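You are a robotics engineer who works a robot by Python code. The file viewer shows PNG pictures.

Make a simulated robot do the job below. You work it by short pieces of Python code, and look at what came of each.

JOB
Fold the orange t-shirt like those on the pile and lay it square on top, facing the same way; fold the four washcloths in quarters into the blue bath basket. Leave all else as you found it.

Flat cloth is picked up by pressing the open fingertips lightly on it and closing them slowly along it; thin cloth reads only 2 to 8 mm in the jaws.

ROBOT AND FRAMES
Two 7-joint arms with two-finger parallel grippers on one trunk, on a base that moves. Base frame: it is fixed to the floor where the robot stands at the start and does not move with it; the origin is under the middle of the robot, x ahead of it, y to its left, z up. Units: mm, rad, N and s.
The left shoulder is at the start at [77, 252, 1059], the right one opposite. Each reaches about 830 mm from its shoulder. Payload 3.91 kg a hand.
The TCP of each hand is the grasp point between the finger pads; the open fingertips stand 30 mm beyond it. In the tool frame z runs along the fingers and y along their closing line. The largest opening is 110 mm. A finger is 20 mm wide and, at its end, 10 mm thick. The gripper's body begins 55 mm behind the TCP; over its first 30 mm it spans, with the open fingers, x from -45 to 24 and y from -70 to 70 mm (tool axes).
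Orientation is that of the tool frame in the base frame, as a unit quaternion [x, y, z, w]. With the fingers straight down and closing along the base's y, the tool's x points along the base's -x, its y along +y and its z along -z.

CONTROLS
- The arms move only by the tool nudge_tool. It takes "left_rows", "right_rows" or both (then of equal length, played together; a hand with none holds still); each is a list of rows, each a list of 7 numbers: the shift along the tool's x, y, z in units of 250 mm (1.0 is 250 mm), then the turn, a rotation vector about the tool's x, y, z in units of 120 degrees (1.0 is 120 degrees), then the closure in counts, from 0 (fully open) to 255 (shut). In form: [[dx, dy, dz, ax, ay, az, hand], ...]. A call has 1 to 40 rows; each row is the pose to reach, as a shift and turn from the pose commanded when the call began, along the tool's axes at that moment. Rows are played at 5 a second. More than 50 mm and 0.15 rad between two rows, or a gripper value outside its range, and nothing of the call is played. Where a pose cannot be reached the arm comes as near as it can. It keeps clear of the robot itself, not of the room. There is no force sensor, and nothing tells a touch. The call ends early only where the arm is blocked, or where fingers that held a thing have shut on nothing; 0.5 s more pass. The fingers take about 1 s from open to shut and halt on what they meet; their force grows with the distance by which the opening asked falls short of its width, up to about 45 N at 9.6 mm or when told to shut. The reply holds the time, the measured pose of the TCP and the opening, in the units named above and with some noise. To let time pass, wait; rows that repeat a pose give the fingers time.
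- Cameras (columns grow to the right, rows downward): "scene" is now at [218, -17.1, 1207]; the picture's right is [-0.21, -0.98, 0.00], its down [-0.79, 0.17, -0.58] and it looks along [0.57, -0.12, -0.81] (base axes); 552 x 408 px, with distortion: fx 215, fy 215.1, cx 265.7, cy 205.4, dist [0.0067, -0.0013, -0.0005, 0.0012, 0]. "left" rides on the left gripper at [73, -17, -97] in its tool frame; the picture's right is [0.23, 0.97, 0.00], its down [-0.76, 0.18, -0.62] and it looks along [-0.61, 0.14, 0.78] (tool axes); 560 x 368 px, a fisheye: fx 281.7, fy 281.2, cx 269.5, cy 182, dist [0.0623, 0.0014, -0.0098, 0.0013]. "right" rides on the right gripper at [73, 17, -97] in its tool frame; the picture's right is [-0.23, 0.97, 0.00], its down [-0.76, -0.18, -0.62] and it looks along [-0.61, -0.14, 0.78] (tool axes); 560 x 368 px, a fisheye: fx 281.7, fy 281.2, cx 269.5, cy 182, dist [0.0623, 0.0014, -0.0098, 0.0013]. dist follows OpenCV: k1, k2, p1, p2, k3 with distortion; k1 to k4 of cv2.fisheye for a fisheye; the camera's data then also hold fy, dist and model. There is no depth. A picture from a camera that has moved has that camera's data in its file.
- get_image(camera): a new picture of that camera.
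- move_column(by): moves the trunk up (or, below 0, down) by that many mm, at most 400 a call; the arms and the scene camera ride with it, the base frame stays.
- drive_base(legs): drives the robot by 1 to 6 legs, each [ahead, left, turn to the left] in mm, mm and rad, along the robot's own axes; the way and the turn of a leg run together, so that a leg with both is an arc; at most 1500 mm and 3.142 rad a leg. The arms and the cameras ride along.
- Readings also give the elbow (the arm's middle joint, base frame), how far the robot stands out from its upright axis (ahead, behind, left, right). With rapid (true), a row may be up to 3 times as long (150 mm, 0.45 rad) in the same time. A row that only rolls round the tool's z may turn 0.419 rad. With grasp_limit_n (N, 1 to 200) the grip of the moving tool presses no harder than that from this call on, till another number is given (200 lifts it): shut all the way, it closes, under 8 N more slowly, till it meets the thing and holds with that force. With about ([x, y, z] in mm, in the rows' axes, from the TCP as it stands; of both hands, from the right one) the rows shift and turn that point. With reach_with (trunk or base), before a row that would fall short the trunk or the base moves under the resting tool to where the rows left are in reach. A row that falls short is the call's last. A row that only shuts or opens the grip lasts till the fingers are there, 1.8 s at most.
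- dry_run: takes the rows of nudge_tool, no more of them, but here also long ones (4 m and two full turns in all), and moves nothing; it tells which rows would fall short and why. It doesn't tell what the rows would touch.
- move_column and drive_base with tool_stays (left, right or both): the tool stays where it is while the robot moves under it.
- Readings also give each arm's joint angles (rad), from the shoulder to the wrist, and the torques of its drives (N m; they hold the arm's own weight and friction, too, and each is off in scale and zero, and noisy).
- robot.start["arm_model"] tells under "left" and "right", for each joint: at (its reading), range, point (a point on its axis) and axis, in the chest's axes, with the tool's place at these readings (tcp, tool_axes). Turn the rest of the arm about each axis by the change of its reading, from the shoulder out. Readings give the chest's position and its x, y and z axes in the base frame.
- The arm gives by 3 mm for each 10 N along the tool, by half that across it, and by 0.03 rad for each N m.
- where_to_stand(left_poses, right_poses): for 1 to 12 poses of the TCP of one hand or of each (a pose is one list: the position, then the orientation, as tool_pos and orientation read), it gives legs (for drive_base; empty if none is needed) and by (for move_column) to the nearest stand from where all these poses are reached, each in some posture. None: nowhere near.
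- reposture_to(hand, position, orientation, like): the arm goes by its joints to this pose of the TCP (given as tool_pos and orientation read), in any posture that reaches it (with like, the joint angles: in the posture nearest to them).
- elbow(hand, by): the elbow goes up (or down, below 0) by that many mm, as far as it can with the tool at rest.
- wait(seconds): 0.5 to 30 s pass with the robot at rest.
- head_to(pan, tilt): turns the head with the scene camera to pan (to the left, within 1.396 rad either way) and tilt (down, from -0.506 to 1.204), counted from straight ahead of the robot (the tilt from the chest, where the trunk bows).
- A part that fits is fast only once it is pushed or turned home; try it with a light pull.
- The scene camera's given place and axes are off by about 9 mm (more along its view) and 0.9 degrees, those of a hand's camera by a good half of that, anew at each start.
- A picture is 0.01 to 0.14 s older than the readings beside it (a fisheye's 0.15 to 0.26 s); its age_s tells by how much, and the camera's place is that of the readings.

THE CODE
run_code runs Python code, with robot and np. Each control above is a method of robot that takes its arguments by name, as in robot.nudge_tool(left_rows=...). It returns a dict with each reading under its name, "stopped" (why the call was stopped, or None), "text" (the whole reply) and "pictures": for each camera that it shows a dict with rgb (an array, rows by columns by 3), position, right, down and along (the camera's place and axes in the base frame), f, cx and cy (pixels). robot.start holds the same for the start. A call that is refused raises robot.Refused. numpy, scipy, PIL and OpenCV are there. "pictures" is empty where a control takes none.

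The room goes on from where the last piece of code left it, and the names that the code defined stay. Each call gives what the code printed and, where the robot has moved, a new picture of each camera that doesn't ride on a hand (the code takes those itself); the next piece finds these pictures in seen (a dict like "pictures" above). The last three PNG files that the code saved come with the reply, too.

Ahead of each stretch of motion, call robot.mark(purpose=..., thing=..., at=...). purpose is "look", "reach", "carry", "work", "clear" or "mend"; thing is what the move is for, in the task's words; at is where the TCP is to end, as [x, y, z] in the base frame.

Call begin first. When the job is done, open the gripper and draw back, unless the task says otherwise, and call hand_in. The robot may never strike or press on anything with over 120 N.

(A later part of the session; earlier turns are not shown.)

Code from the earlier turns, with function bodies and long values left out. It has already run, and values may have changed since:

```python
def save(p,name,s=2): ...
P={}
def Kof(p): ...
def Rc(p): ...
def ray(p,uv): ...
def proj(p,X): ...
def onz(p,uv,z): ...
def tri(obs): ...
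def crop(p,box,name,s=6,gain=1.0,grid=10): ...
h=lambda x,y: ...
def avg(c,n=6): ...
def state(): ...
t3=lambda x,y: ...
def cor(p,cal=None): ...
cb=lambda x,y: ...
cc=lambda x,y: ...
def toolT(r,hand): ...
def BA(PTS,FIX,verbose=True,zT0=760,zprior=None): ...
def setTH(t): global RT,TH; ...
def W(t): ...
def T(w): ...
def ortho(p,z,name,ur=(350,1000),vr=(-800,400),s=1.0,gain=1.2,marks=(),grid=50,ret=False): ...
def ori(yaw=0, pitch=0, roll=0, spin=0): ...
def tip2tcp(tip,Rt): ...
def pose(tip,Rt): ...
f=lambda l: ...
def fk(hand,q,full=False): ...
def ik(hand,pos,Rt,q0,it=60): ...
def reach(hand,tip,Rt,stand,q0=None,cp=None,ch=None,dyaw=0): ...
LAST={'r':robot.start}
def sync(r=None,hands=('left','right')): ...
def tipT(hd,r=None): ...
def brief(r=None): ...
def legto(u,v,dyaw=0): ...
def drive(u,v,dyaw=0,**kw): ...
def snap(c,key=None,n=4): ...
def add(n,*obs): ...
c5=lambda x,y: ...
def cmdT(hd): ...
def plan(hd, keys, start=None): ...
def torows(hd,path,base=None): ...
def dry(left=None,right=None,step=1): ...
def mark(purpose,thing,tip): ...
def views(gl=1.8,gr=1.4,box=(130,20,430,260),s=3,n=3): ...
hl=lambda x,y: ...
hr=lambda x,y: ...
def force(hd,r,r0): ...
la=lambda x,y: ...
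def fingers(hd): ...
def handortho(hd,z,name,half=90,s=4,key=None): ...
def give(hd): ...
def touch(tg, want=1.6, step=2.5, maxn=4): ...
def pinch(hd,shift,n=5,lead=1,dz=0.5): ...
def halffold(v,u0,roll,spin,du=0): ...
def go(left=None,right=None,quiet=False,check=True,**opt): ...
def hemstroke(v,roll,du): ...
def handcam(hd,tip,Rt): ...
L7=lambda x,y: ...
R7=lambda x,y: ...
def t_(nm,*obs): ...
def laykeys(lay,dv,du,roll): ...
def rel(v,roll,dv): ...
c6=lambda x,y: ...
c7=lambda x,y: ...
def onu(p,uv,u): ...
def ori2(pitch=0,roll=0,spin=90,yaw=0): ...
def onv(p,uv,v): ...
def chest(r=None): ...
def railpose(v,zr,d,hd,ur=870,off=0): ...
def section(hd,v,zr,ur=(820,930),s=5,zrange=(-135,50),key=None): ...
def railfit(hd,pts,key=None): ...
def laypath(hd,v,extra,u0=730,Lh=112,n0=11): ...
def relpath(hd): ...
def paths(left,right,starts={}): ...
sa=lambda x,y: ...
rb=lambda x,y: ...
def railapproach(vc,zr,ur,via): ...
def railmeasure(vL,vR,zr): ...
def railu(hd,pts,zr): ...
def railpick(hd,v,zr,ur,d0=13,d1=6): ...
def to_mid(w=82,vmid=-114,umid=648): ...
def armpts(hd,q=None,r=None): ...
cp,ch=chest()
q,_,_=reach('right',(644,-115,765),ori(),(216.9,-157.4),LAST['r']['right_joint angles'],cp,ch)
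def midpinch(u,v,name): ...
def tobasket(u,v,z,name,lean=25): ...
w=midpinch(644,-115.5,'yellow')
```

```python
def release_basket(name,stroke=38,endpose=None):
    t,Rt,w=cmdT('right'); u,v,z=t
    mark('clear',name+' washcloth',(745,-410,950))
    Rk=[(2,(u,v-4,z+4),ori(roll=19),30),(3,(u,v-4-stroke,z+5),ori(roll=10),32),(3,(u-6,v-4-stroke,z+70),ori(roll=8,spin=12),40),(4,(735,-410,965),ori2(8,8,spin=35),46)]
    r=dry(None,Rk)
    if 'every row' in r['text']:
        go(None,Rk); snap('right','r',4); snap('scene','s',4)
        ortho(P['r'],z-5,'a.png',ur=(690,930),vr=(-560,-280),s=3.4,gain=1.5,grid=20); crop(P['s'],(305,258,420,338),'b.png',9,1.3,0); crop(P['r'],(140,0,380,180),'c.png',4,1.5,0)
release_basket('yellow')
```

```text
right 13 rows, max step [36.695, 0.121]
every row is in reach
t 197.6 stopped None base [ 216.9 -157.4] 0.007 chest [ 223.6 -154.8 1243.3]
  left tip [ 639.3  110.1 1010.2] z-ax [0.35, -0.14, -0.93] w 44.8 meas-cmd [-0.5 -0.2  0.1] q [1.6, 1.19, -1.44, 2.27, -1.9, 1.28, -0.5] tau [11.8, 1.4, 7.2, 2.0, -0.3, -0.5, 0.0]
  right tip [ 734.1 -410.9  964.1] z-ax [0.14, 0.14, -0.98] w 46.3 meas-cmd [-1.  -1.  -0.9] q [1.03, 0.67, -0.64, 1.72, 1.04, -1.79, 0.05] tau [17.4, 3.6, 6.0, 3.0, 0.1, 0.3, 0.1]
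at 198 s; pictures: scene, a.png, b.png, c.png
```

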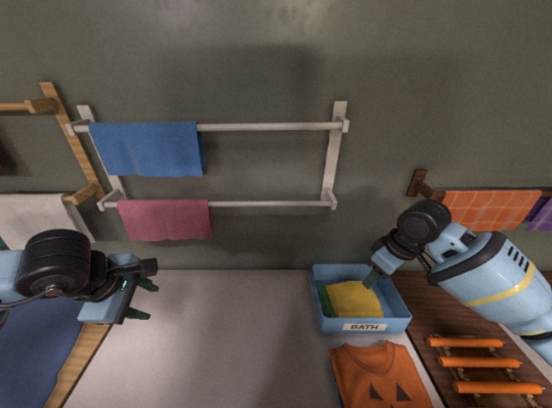

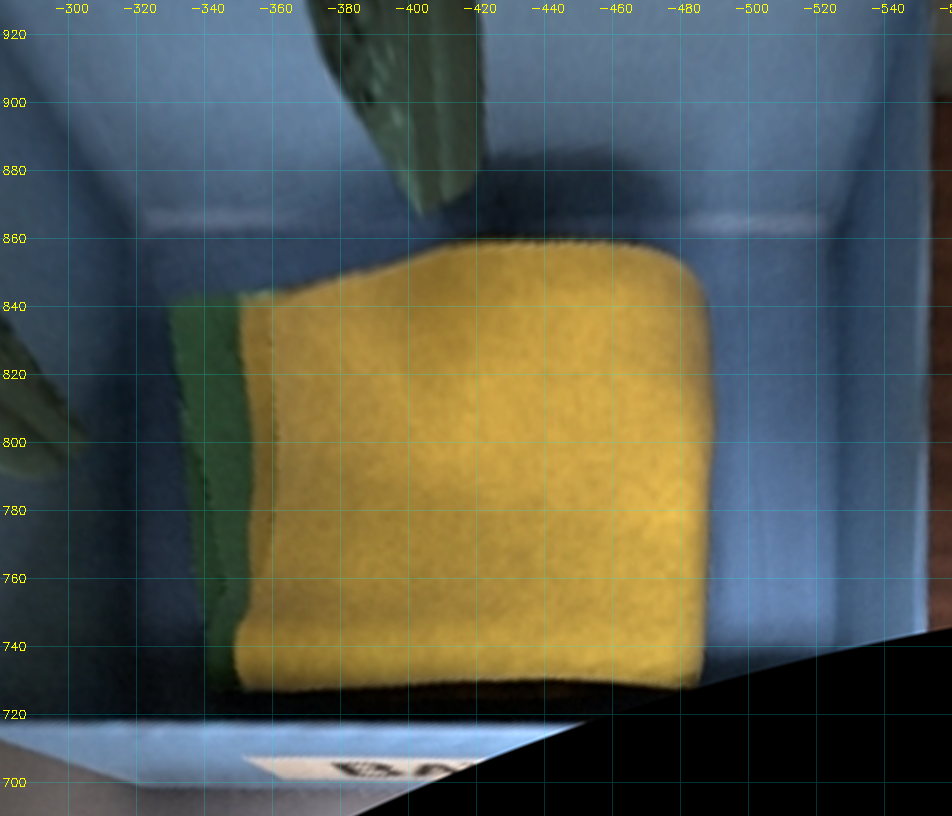

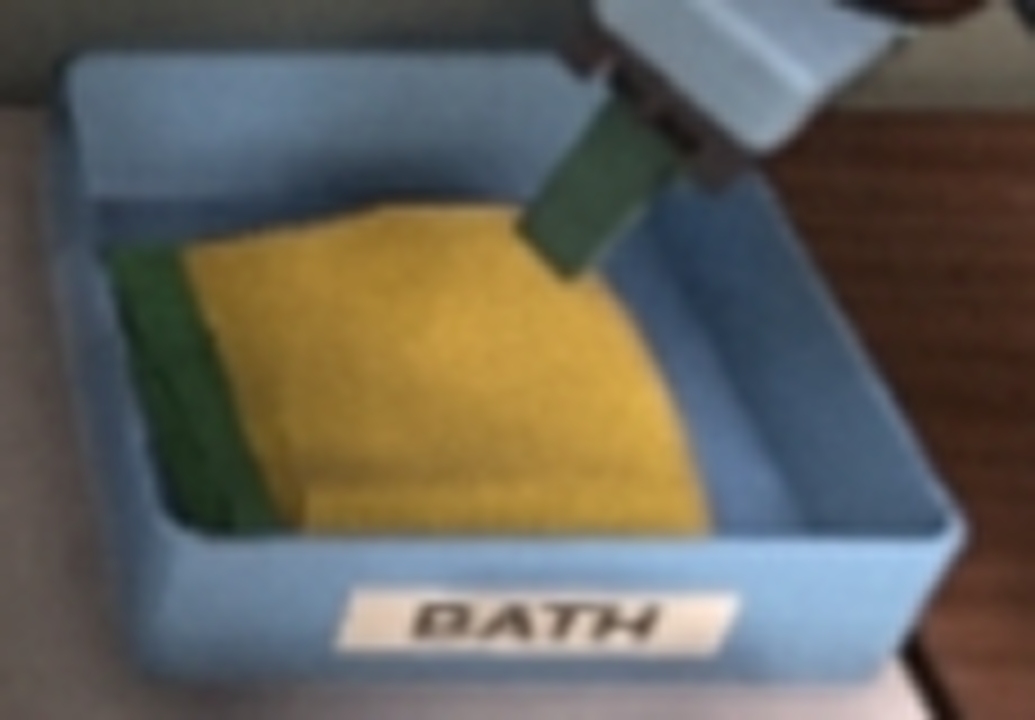

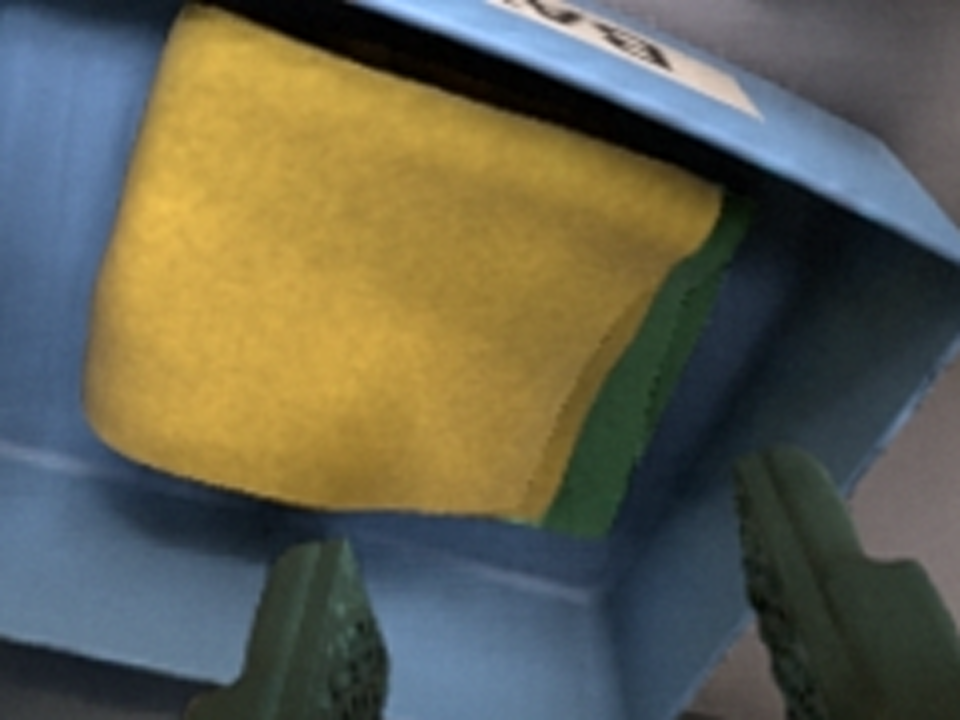

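```python
P['r12']=P['r'];P['s12']=P['s']
rc=lambda x,y:(140+x/4-.375,y/4-.375)
t_('yel far-left',('s12',sa(182,250)),('r12',rc(540,525)))
t_('yel far bump',('s12',sa(385,207)),('r12',rc(330,511)))
t_('yel near-left',('s12',sa(305,490)),('r12',rc(690,255)))
t_('green far-left',('s12',sa(108,247)),('r12',rc(607,536)))
for u in [876,882]: print(onu(P['s12'],[h(178,246),h(396,242),h(217,351),h(405,353)],u))
print(onu(P['s12'],[h(236,400),h(417,398),h(262,481),h(422,478)],865))
```

```text
yel far-left [ 858.  -341.3  785.8] 0.1
yel far bump [ 851.9 -412.7  817.1] 1.1
yel near-left [ 743.8 -353.3  812.6] 1.1
green far-left [ 862.1 -314.2  778.8] 1.3
[[ 876.   268.5 1334.6]
 [ 876.    15.4 1336.8]
 [ 876.   276.7 1203.6]
 [ 876.    28.6 1199.4]]
[[ 882.   273.4 1333.5]
 [ 882.    17.3 1335.7]
 [ 882.   281.7 1201. ]
 [ 882.    30.7 1196.7]]
[[ 865.   271.1 1135.3]
 [ 865.    19.8 1137.5]
 [ 865.   286.3  988.7]
 [ 865.    34.4  994.7]]
at 198 s; pictures: none, as the robot has not moved
```

```python
for z in [10,40,130]: print(z,T(onz(cor(P['l9']),[h(810,228),h(822,195),h(847,130),h(862,95)],z))[:,:2]-[30,-369])
cp,ch=chest()
for v0 in [80,100,120]:
  for hd,dv in [('left',92),('right',-92)]:
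    t,Rt=railpose(148+dv,1322,13,hd,883); q,e1,e2=reach(hd,t,Rt,(220,v0),[2.1,.15,-1.2,.82,-1.8,1.6,-.96] if hd=='left' else [2.1,.16,-1.19,.83,1.3,-1.6,-.95],cp,ch); print(v0,hd,np.round(q,2).tolist(),round(e1))
```

```text
10 [[  95.3  156.7]
 [  98.7   80.2]
 [  99.7  -69.3]
 [  95.6 -151.1]]
40 [[ 104.6  154.2]
 [ 107.9   79.7]
 [ 108.9  -66.3]
 [ 104.9 -146.1]]
130 [[ 132.5  147. ]
 [ 135.6   77.9]
 [ 136.5  -57.1]
 [ 132.7 -131.1]]
80 left [2.08, 0.31, -1.2, 0.94, -1.81, 1.6, -1.0] 0
80 right [2.13, -0.02, -1.21, 0.66, 1.28, -1.56, -0.94] 0
100 left [2.09, 0.27, -1.2, 0.92, -1.82, 1.6, -0.98] 0
100 right [2.12, 0.04, -1.2, 0.73, 1.28, -1.57, -0.93] 0
120 left [2.1, 0.23, -1.21, 0.89, -1.82, 1.59, -0.96] 0
120 right [2.11, 0.1, -1.2, 0.79, 1.29, -1.58, -0.93] 0
at 198 s; pictures: none, as the robot has not moved
```

```python
mark('reach','blue washcloth',(882,148,1318))
r=drive(218,120)
via={'left':[(9,(765,262,1300),ori2(27,-8),46)],'right':[(9,(770,30,1290),ori2(26,8,spin=85),46)]}
Lk,Rk=railapproach(148,1322,882,via)
r=dry(Lk,Rk)
if 'every row' in r['text']:
    go(Lk,Rk); sync(); railmeasure(274,22,1322)
```

```text
t 204.3 stopped stopped in leg 1: the robot was blocked (the scanner: something stands in the base's way); the commanded pose is now the measured one base [222.4  92.8] 0.006 chest [ 223.6   92.1 1243. ]
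  left tip [ 639.5  356.1 1010.2] z-ax [0.34, -0.14, -0.93] w 44.8 meas-cmd [0. 0. 0.] q [1.6, 1.18, -1.44, 2.27, -1.9, 1.28, -0.49] tau [12.3, 2.0, 7.4, 2.0, -0.2, -0.4, 0.0]
  right tip [ 734.2 -164.8  963.7] z-ax [0.14, 0.14, -0.98] w 46.3 meas-cmd [0. 0. 0.] q [1.03, 0.67, -0.63, 1.72, 1.04, -1.79, 0.04] tau [17.3, 4.0, 6.1, 3.0, 0.0, 0.3, 0.1]
left 18 rows, max step [39.156, 0.017]
right 18 rows, max step [45.627, 0.119]
every row is in reach
t 208.4 stopped None base [222.4  92.8] 0.006 chest [ 223.3   92.  1243.4]
  left tip [ 863.6  239.9 1353.2] z-ax [0.5, -0.14, -0.86] w 47.7 meas-cmd [-0.4 -0.1 -0. ] q [2.2, 0.3, -1.27, 0.92, -1.7, 1.62, -0.97] tau [21.4, 0.5, 6.0, 1.7, -0.2, -0.6, 0.1]
  right tip [ 863.3   55.9 1353.9] z-ax [0.49, 0.14, -0.86] w 46.3 meas-cmd [-0.7 -0.3  0.7] q [2.18, 0.01, -1.12, 0.7, 1.25, -1.66, -0.92] tau [21.3, 2.0, 4.1, 0.9, -0.2, 0.6, 0.1]
at 208 s; pictures: scene, hands.png, scene2.png, a.png
```

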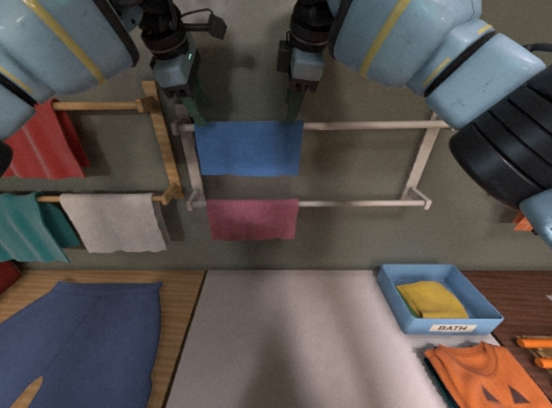

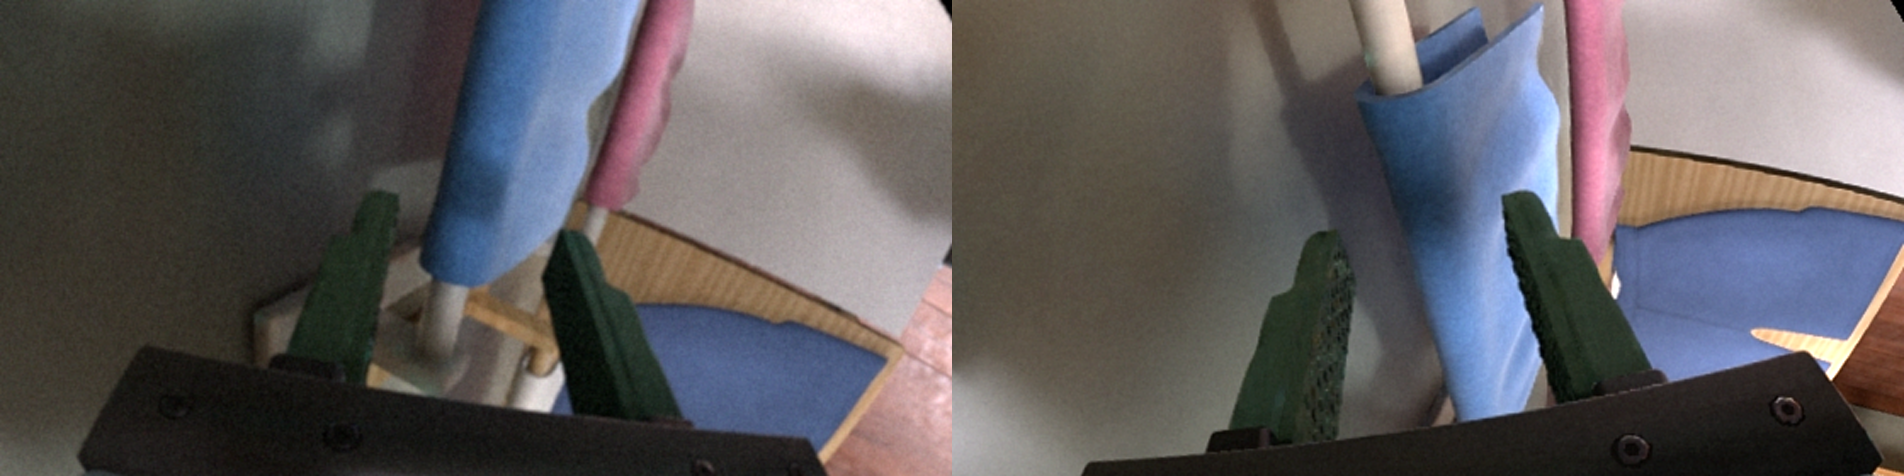

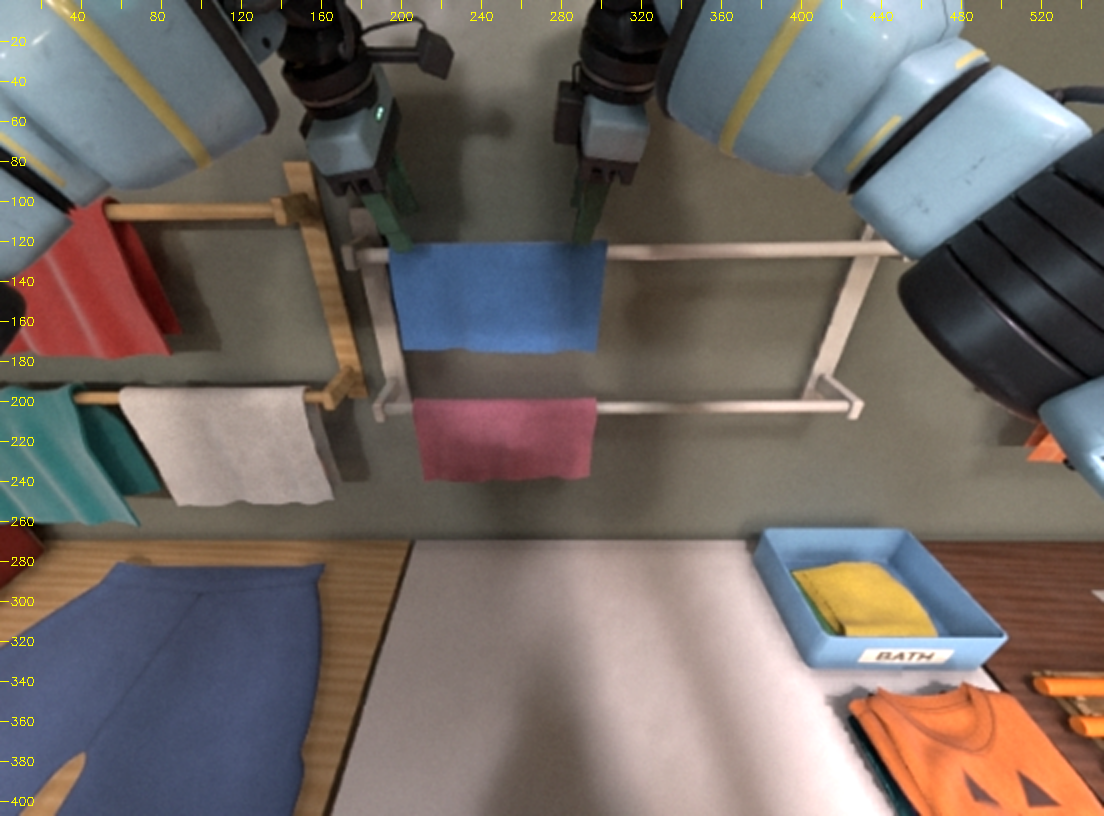

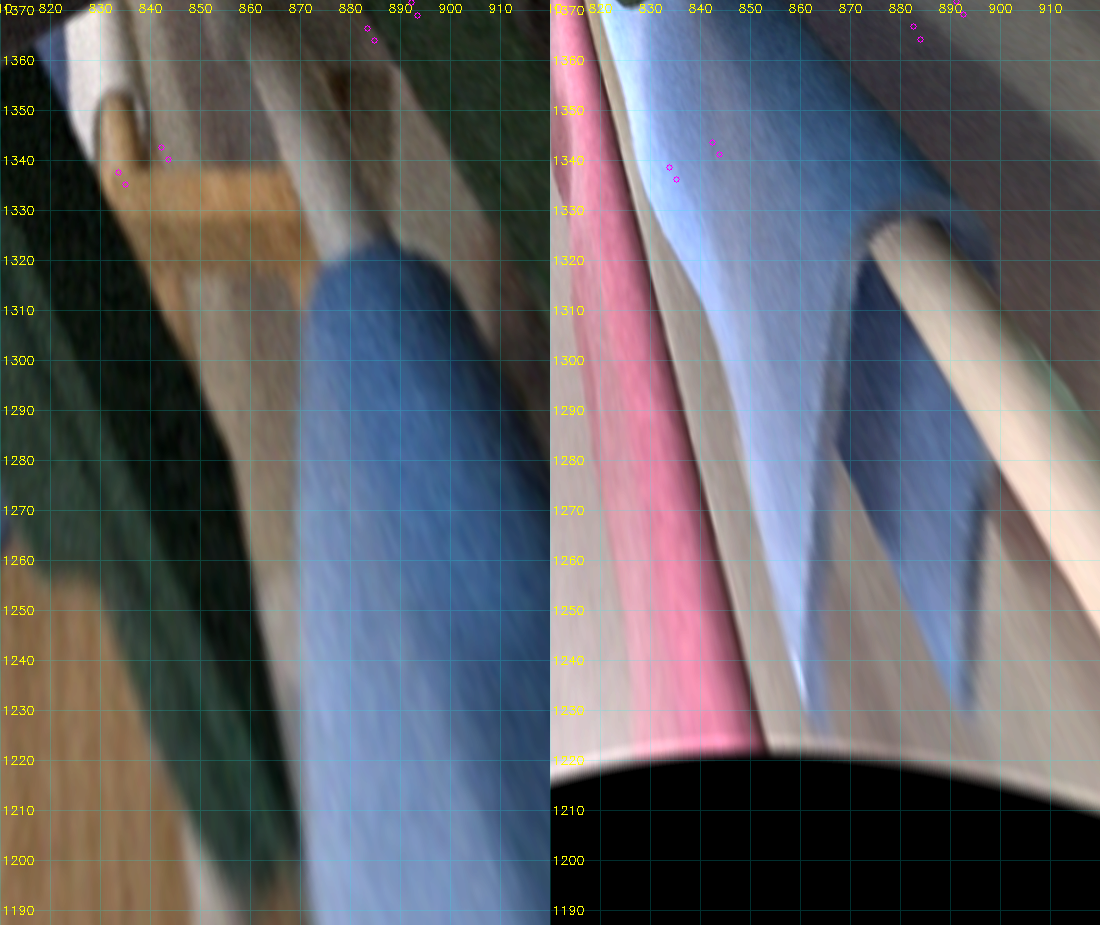

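```python
uL=railu('left',[(432,284),(418,340),(468,289),(453,345)],1322)
uR=railu('right',[(1348,2),(1378,92),(1404,2),(1423,88)],1322)
La,Lb=railpick('left',240,1322,uL,d0=13.5,d1=6.5); Ra,Rb=railpick('right',56,1322,uR)
r=dry(La+Lb,Ra+Rb)
if 'every row' in r['text']:
    go(La,Ra,grasp_limit_n=20)
    if 17<LAST['r']['left_width']<25 and 17<LAST['r']['right_width']<25:
        mark('carry','blue washcloth to the table',(600,-115,775))
        go(Lb,Rb)
    views(box=(100,0,460,260),s=2.5,n=2)
```

```text
left [25.  25.2 20.1 20.1] 881.4 dia 14.7
right [37.4 37.  31.4 31.6] 882.2 dia 14.8
left 24 rows, max step [15.418, 0.002]
right 24 rows, max step [15.967, 0.003]
every row is in reach
t 212.4 stopped None base [222.4  92.8] 0.006 chest [ 223.6   92.  1242.7]
  left tip [ 884.7  240.  1316.5] z-ax [0.5, -0.13, -0.86] w 20.4 meas-cmd [-0.  -0.1  0.1] q [2.14, 0.29, -1.3, 0.91, -1.73, 1.56, -0.99] tau [21.9, -0.2, 6.0, 1.7, -0.0, -0.5, 0.0]
  right tip [ 884.6   55.8 1316.2] z-ax [0.49, 0.14, -0.86] w 21.0 meas-cmd [-0.6 -0.1 -0.5] q [2.13, 0.01, -1.17, 0.69, 1.25, -1.59, -0.94] tau [22.7, 1.5, 4.5, 0.3, -0.4, 1.0, 0.1]
t 215.0 stopped None base [222.3  92.8] 0.006 chest [ 223.5   92.  1242.7]
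  left tip [ 864.7  240.  1348.7] z-ax [0.49, -0.14, -0.86] w 5.5 meas-cmd [-0.6  0.  -0.9] q [2.2, 0.3, -1.28, 0.92, -1.7, 1.62, -0.97] tau [21.3, 0.8, 5.9, 1.5, -0.1, -0.5, 0.1]
  right tip [ 866.1   56.1 1349.5] z-ax [0.5, 0.13, -0.86] w 9.7 meas-cmd [-0.2  0.2 -0.2] q [2.18, 0.01, -1.14, 0.7, 1.26, -1.65, -0.93] tau [21.0, 2.0, 4.2, 0.7, -0.2, 0.5, 0.1]
at 216 s; pictures: scene, hands.png, scene2.png
```

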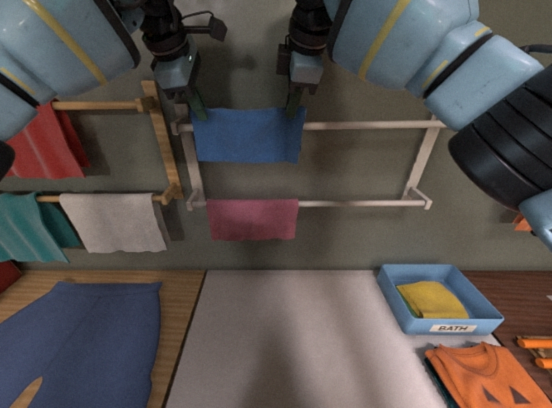

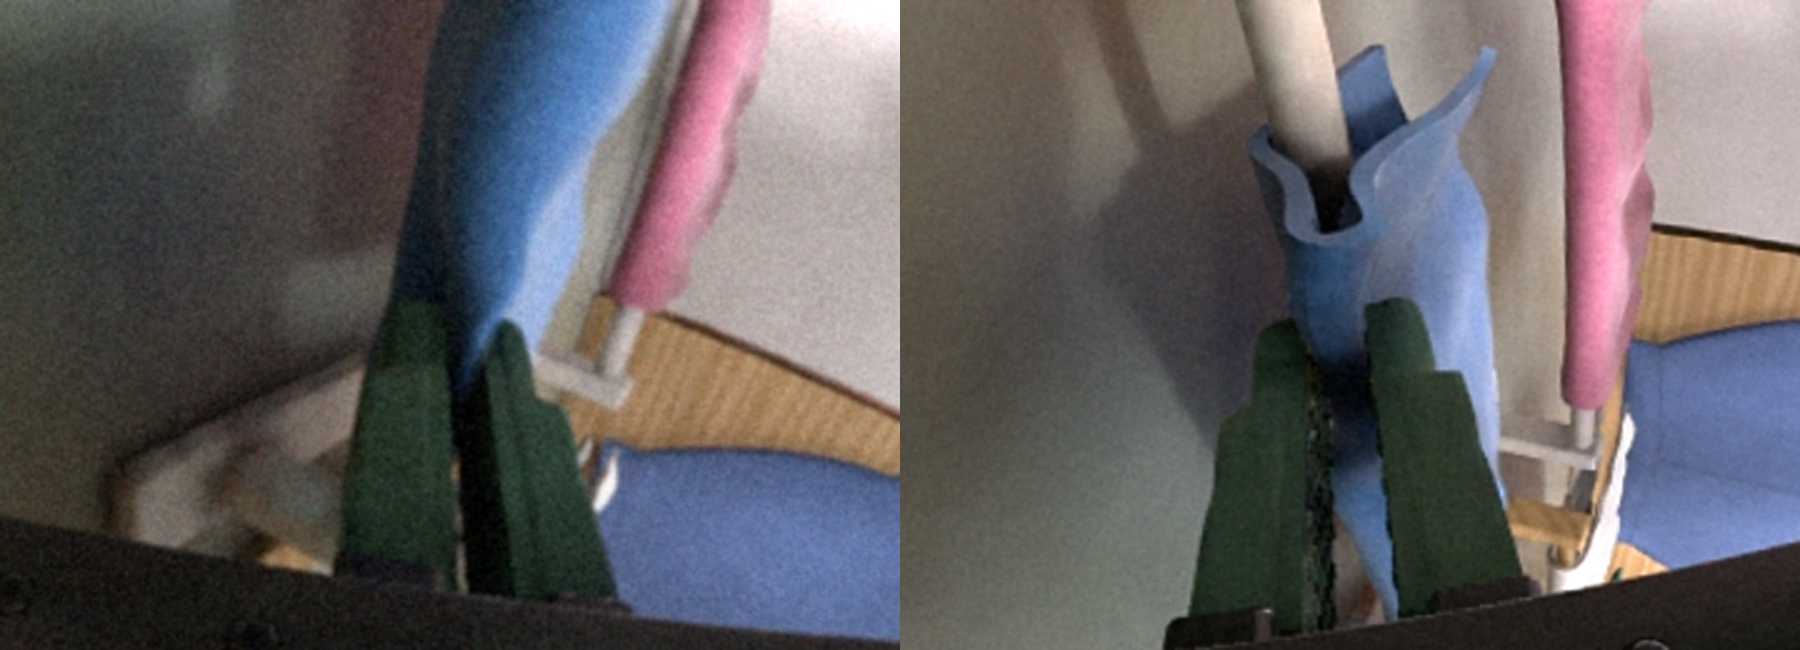

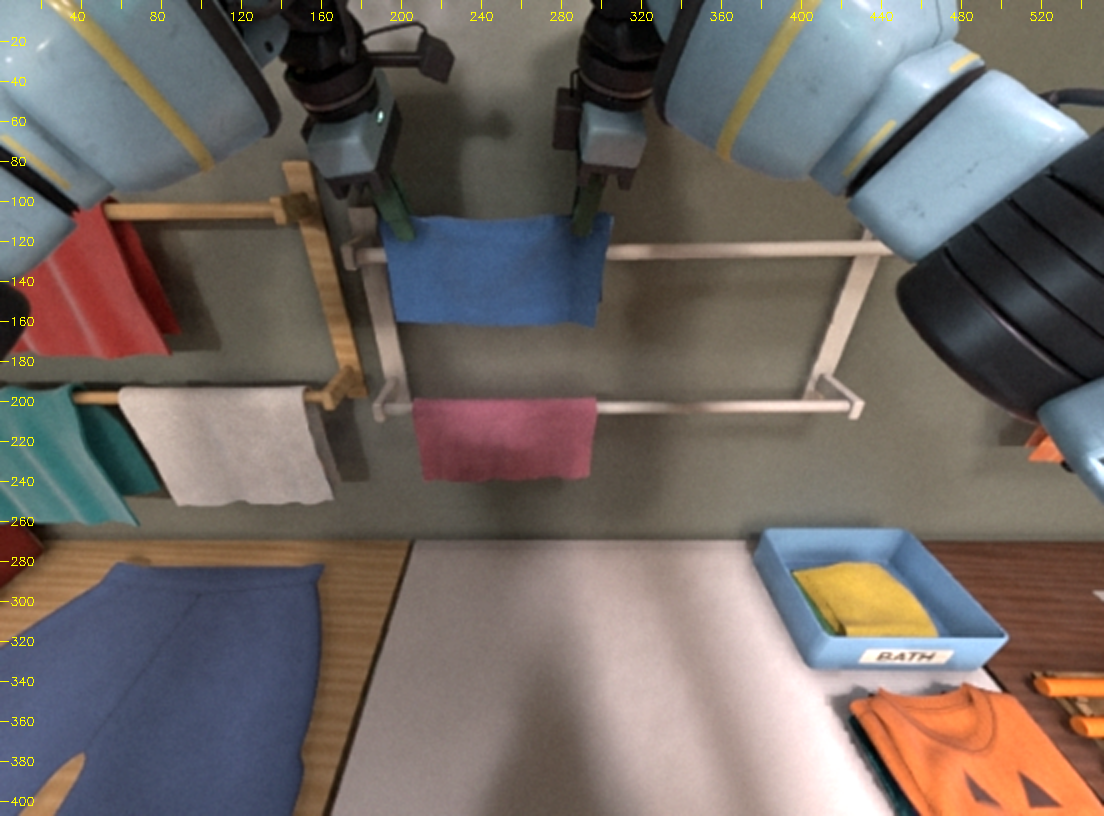

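```python
print(cmdT('left')[0],cmdT('right')[0])
Lk=[(4,(817,240,1380),None,None),(4,(757,240,1352),None,None)]
Rk=[(4,(817,56,1380),None,None),(4,(757,56,1352),None,None)]
r=dry(Lk,Rk)
if 'every row' in r['text']:
    go(Lk,Rk); views(box=(0,0,560,368),s=1.6,n=2)
```

```text
[ 865.4  240.  1349.7] [ 866.2   56.  1349.7]
left 8 rows, max step [22.005, 0.0]
right 8 rows, max step [21.997, 0.0]
every row is in reach
t 218.8 stopped None base [222.4  92.8] 0.006 chest [ 222.8   92.2 1244.1]
  left tip [ 756.5  240.3 1352.4] z-ax [0.49, -0.14, -0.86] w 5.5 meas-cmd [-0.5  0.4  0.4] q [2.2, 0.52, -1.22, 1.49, -1.61, 1.74, -0.63] tau [17.7, -1.0, 6.6, -0.3, -0.3, -0.6, -0.0]
  right tip [ 757.2   55.2 1352. ] z-ax [0.5, 0.14, -0.86] w 9.7 meas-cmd [ 0.2 -0.7 -0. ] q [2.16, 0.25, -1.15, 1.35, 1.4, -1.79, -0.51] tau [18.6, 0.4, 5.9, -1.6, -0.3, 0.5, 0.0]
at 219 s; pictures: scene, hands.png, scene2.png
```

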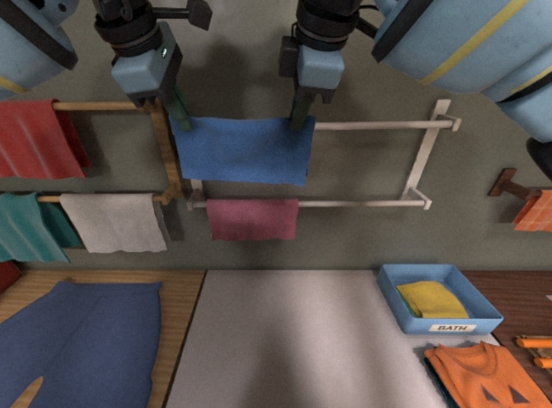

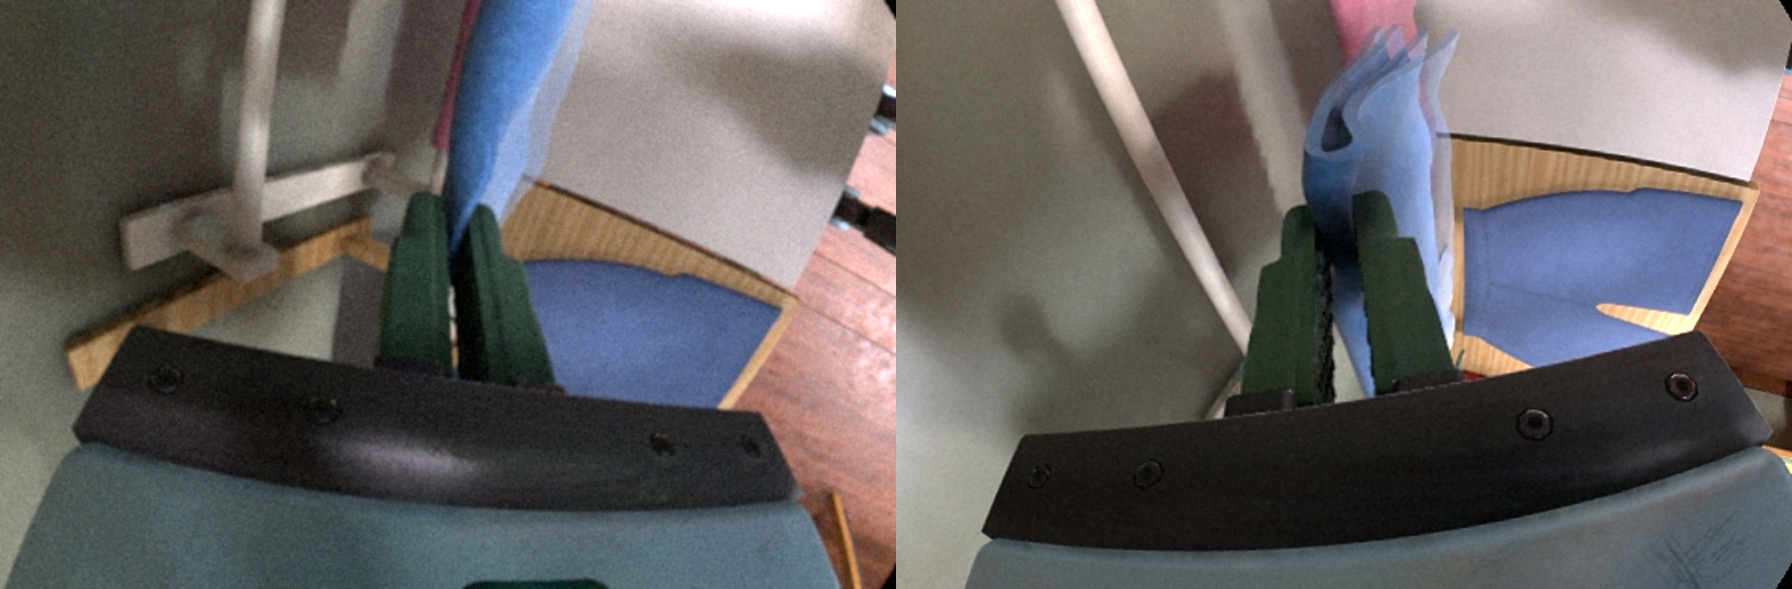

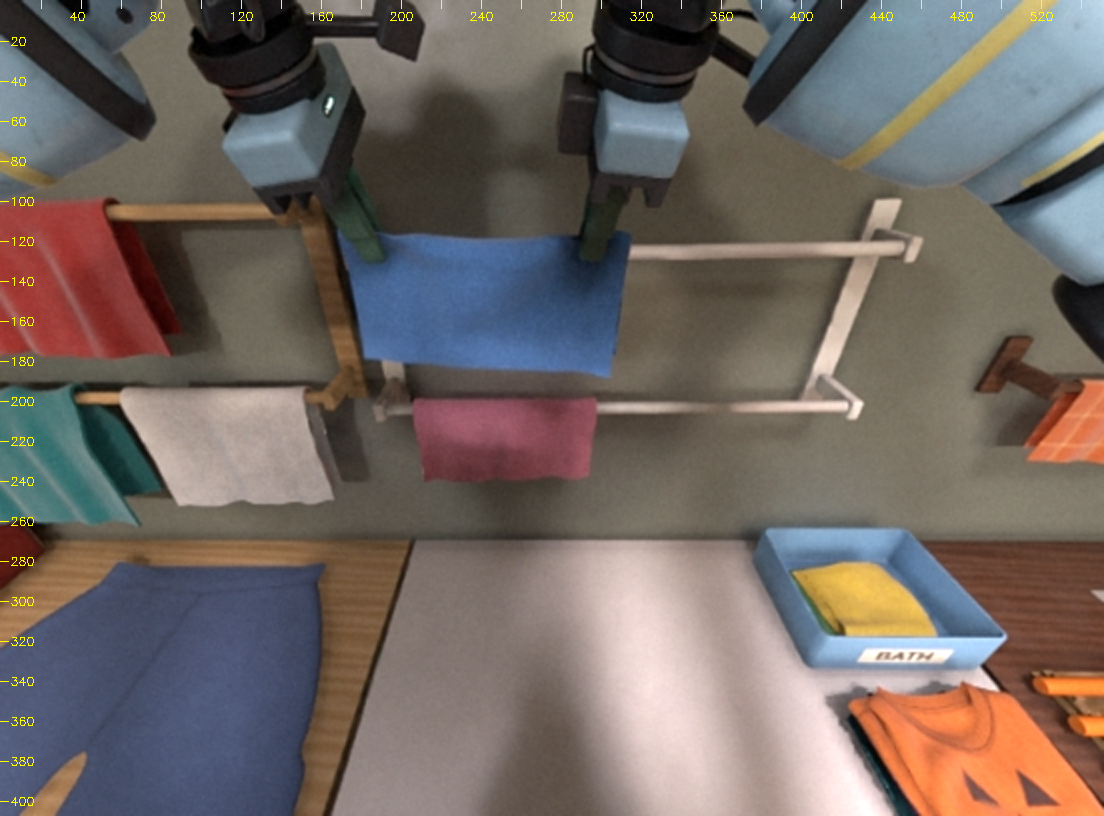

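```python
drive(218,-156)
Lk=laypath('left',-22,0,Lh=108,n0=11); Rk=laypath('right',-206,0,Lh=108,n0=11)
r=dry(Lk,Rk)
views(box=(0,0,560,368),s=1.6,n=2)
```

```text
t 224.2 stopped None base [ 213.3 -154.3] 0.0 chest [ 219.2 -151.8 1244.1]
  left tip [ 754.    -6.9 1351.9] z-ax [0.49, -0.14, -0.86] w 5.5 meas-cmd [0. 0. 0.] q [2.2, 0.52, -1.22, 1.48, -1.61, 1.74, -0.63] tau [17.9, -0.5, 7.2, 0.2, -0.2, -0.6, 0.0]
  right tip [ 753.6 -191.4 1351.3] z-ax [0.5, 0.13, -0.86] w 9.7 meas-cmd [0. 0. 0.] q [2.16, 0.24, -1.15, 1.35, 1.4, -1.79, -0.51] tau [19.7, 1.0, 6.1, -1.8, -0.4, 0.3, 0.1]
left 22 rows, max step [44.105, 0.018]
right 22 rows, max step [44.025, 0.018]
every row is in reach
at 225 s; pictures: scene, hands.png, scene2.png
```

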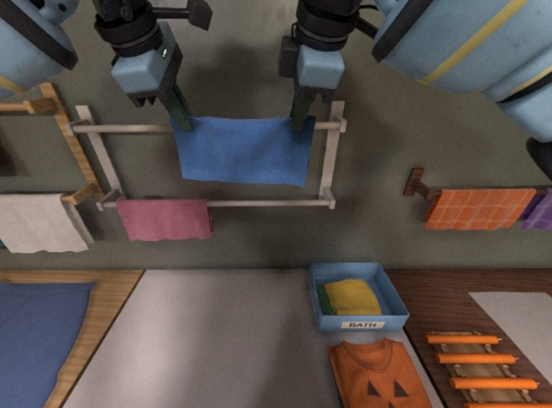

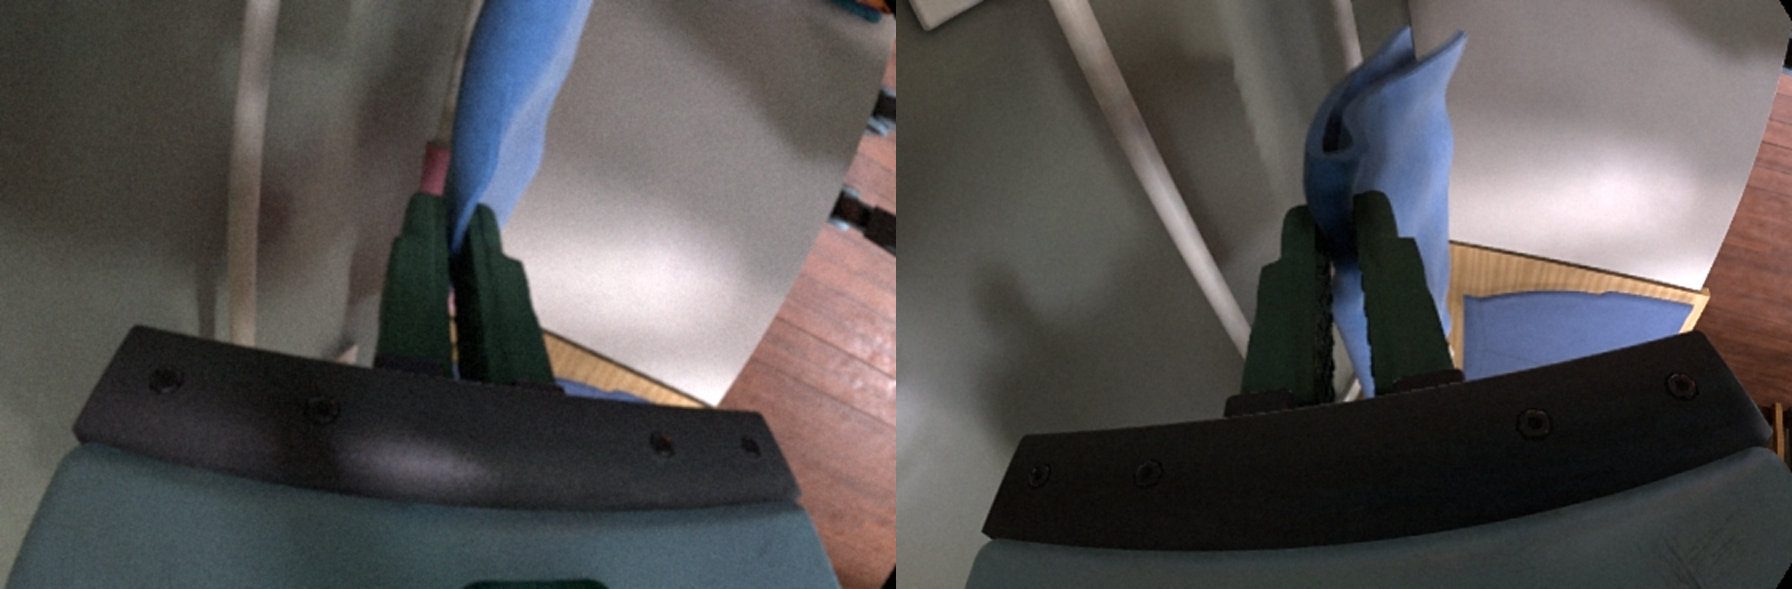

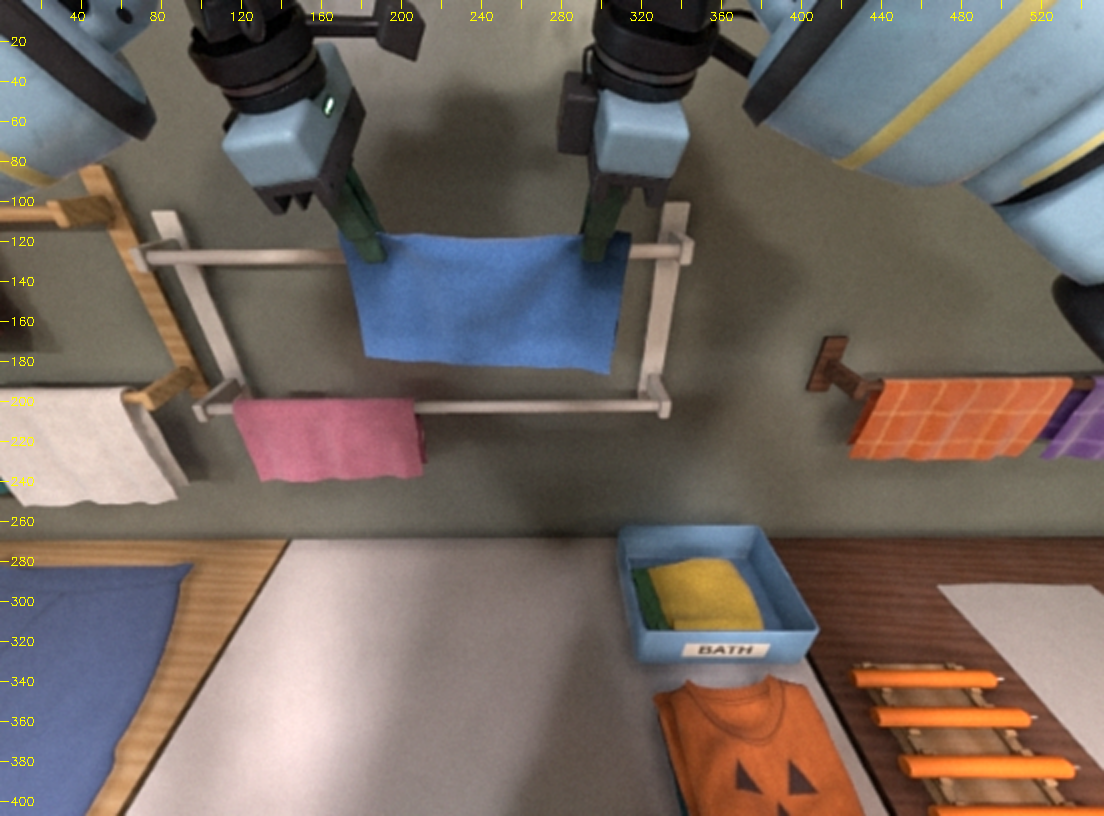

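```python
mark('carry','blue washcloth to the table',(616,-206,775))
go(Lk,Rk); views(box=(0,0,560,280),s=1.6,n=2)
ortho(P['s'],770,'b.png',ur=(520,820),vr=(-310,60),s=2.8,gain=1.6)
```

```text
t 229.9 stopped None base [ 213.3 -154.8] 0.0 chest [ 219.4 -153.7 1243.4]
  left tip [617.  -23.7 775.2] z-ax [0.46, -0.14, -0.87] w 5.5 meas-cmd [ 1.  -1.6  0.2] q [1.13, 0.71, -1.71, 2.0, -2.79, 1.12, 0.01] tau [13.3, 2.6, 5.9, 5.4, -0.2, -0.1, -0.0]
  right tip [ 614.2 -207.8  774.8] z-ax [0.46, 0.14, -0.88] w 9.7 meas-cmd [-1.6 -1.8 -0.1] q [1.13, 0.48, -1.71, 1.9, 0.36, -1.24, 0.06] tau [14.0, -0.3, 5.8, 3.9, -0.5, 0.1, 0.2]
at 230 s; pictures: scene, hands.png, scene2.png, b.png
```

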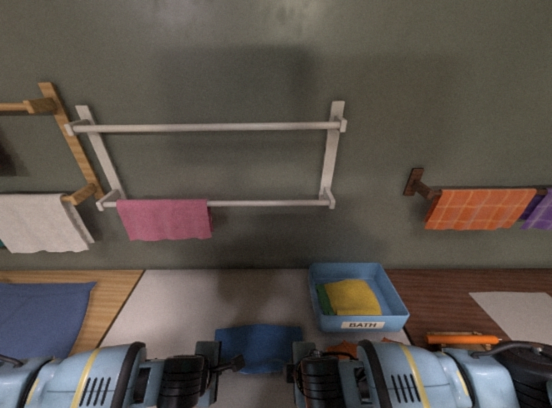

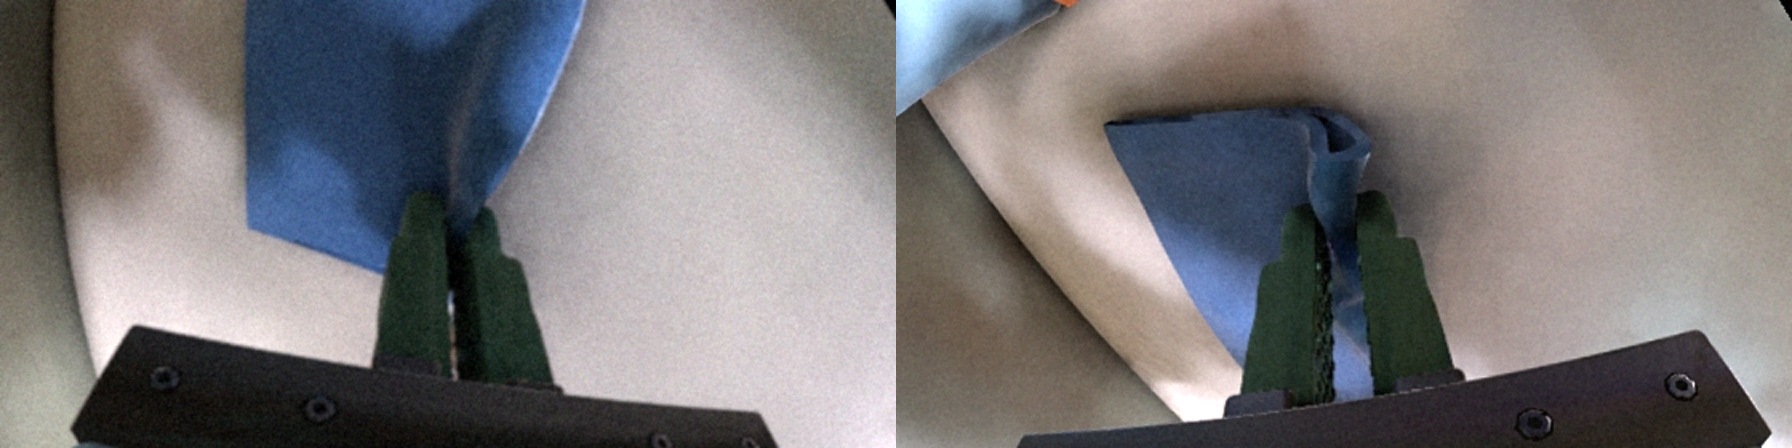

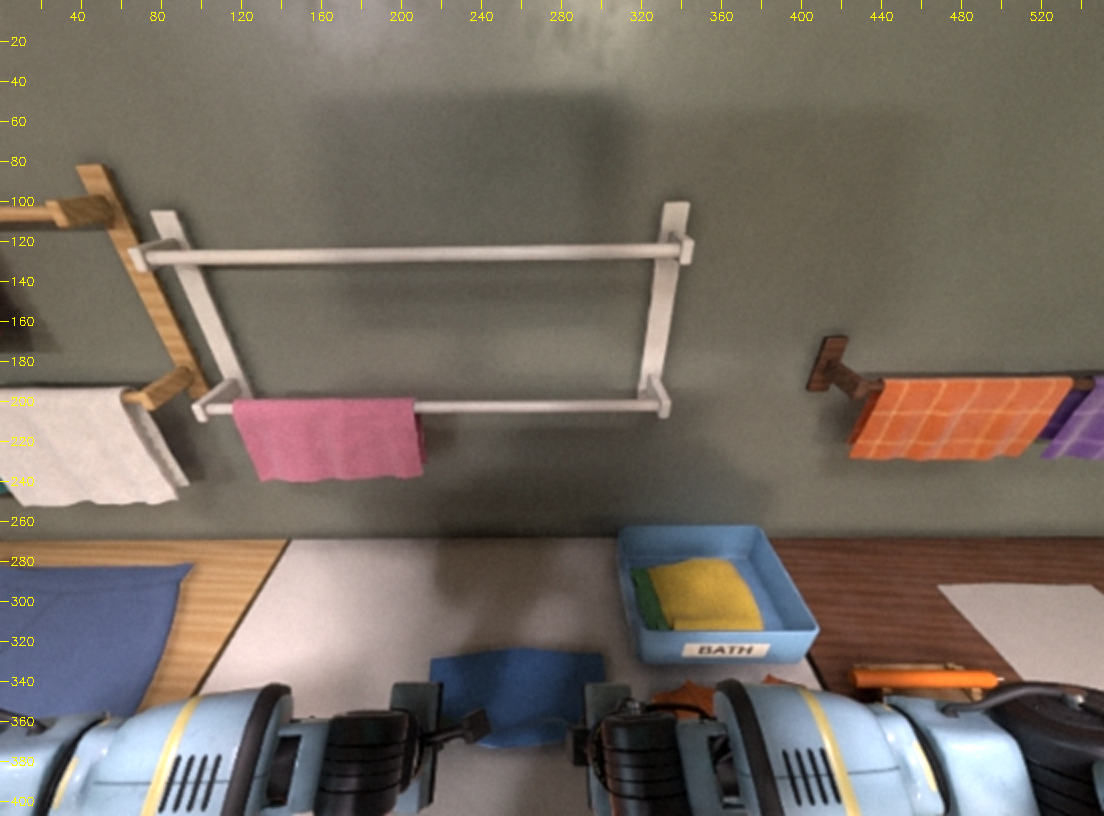

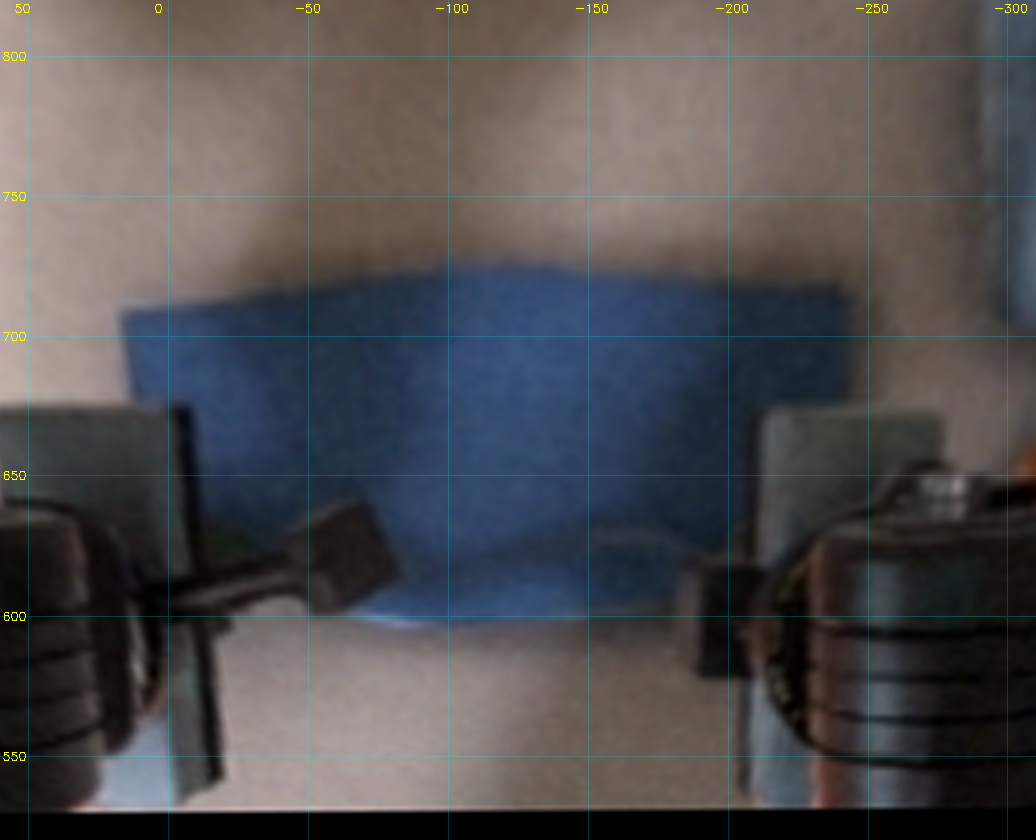

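```python
mark('clear','blue washcloth',(652,-114,815))
to_mid()
```

```text
left 20 rows, max step [26.867, 0.043]
right 20 rows, max step [22.237, 0.133]
every row is in reach
t 234.1 stopped None base [ 213.3 -154.7] 0.0 chest [ 219.2 -153.5 1243.7]
  left tip [ 639.   109.6 1010.8] z-ax [0.34, -0.14, -0.93] w 46.2 meas-cmd [-1.1 -0.5  0.8] q [1.62, 1.18, -1.46, 2.26, -1.9, 1.29, -0.49] tau [12.4, 1.9, 7.7, 2.2, -0.2, -0.3, 0.0]
  right tip [ 652.5 -113.8  816. ] z-ax [0.0, -0.0, -1.0] w 81.8 meas-cmd [0.4 0.2 1. ] q [1.07, 0.01, -1.18, 1.3, 0.77, -1.67, 1.11] tau [17.0, -4.0, 5.0, 4.6, -0.0, 0.2, 0.1]
at 234 s; pictures: scene, a.png, b.png
```

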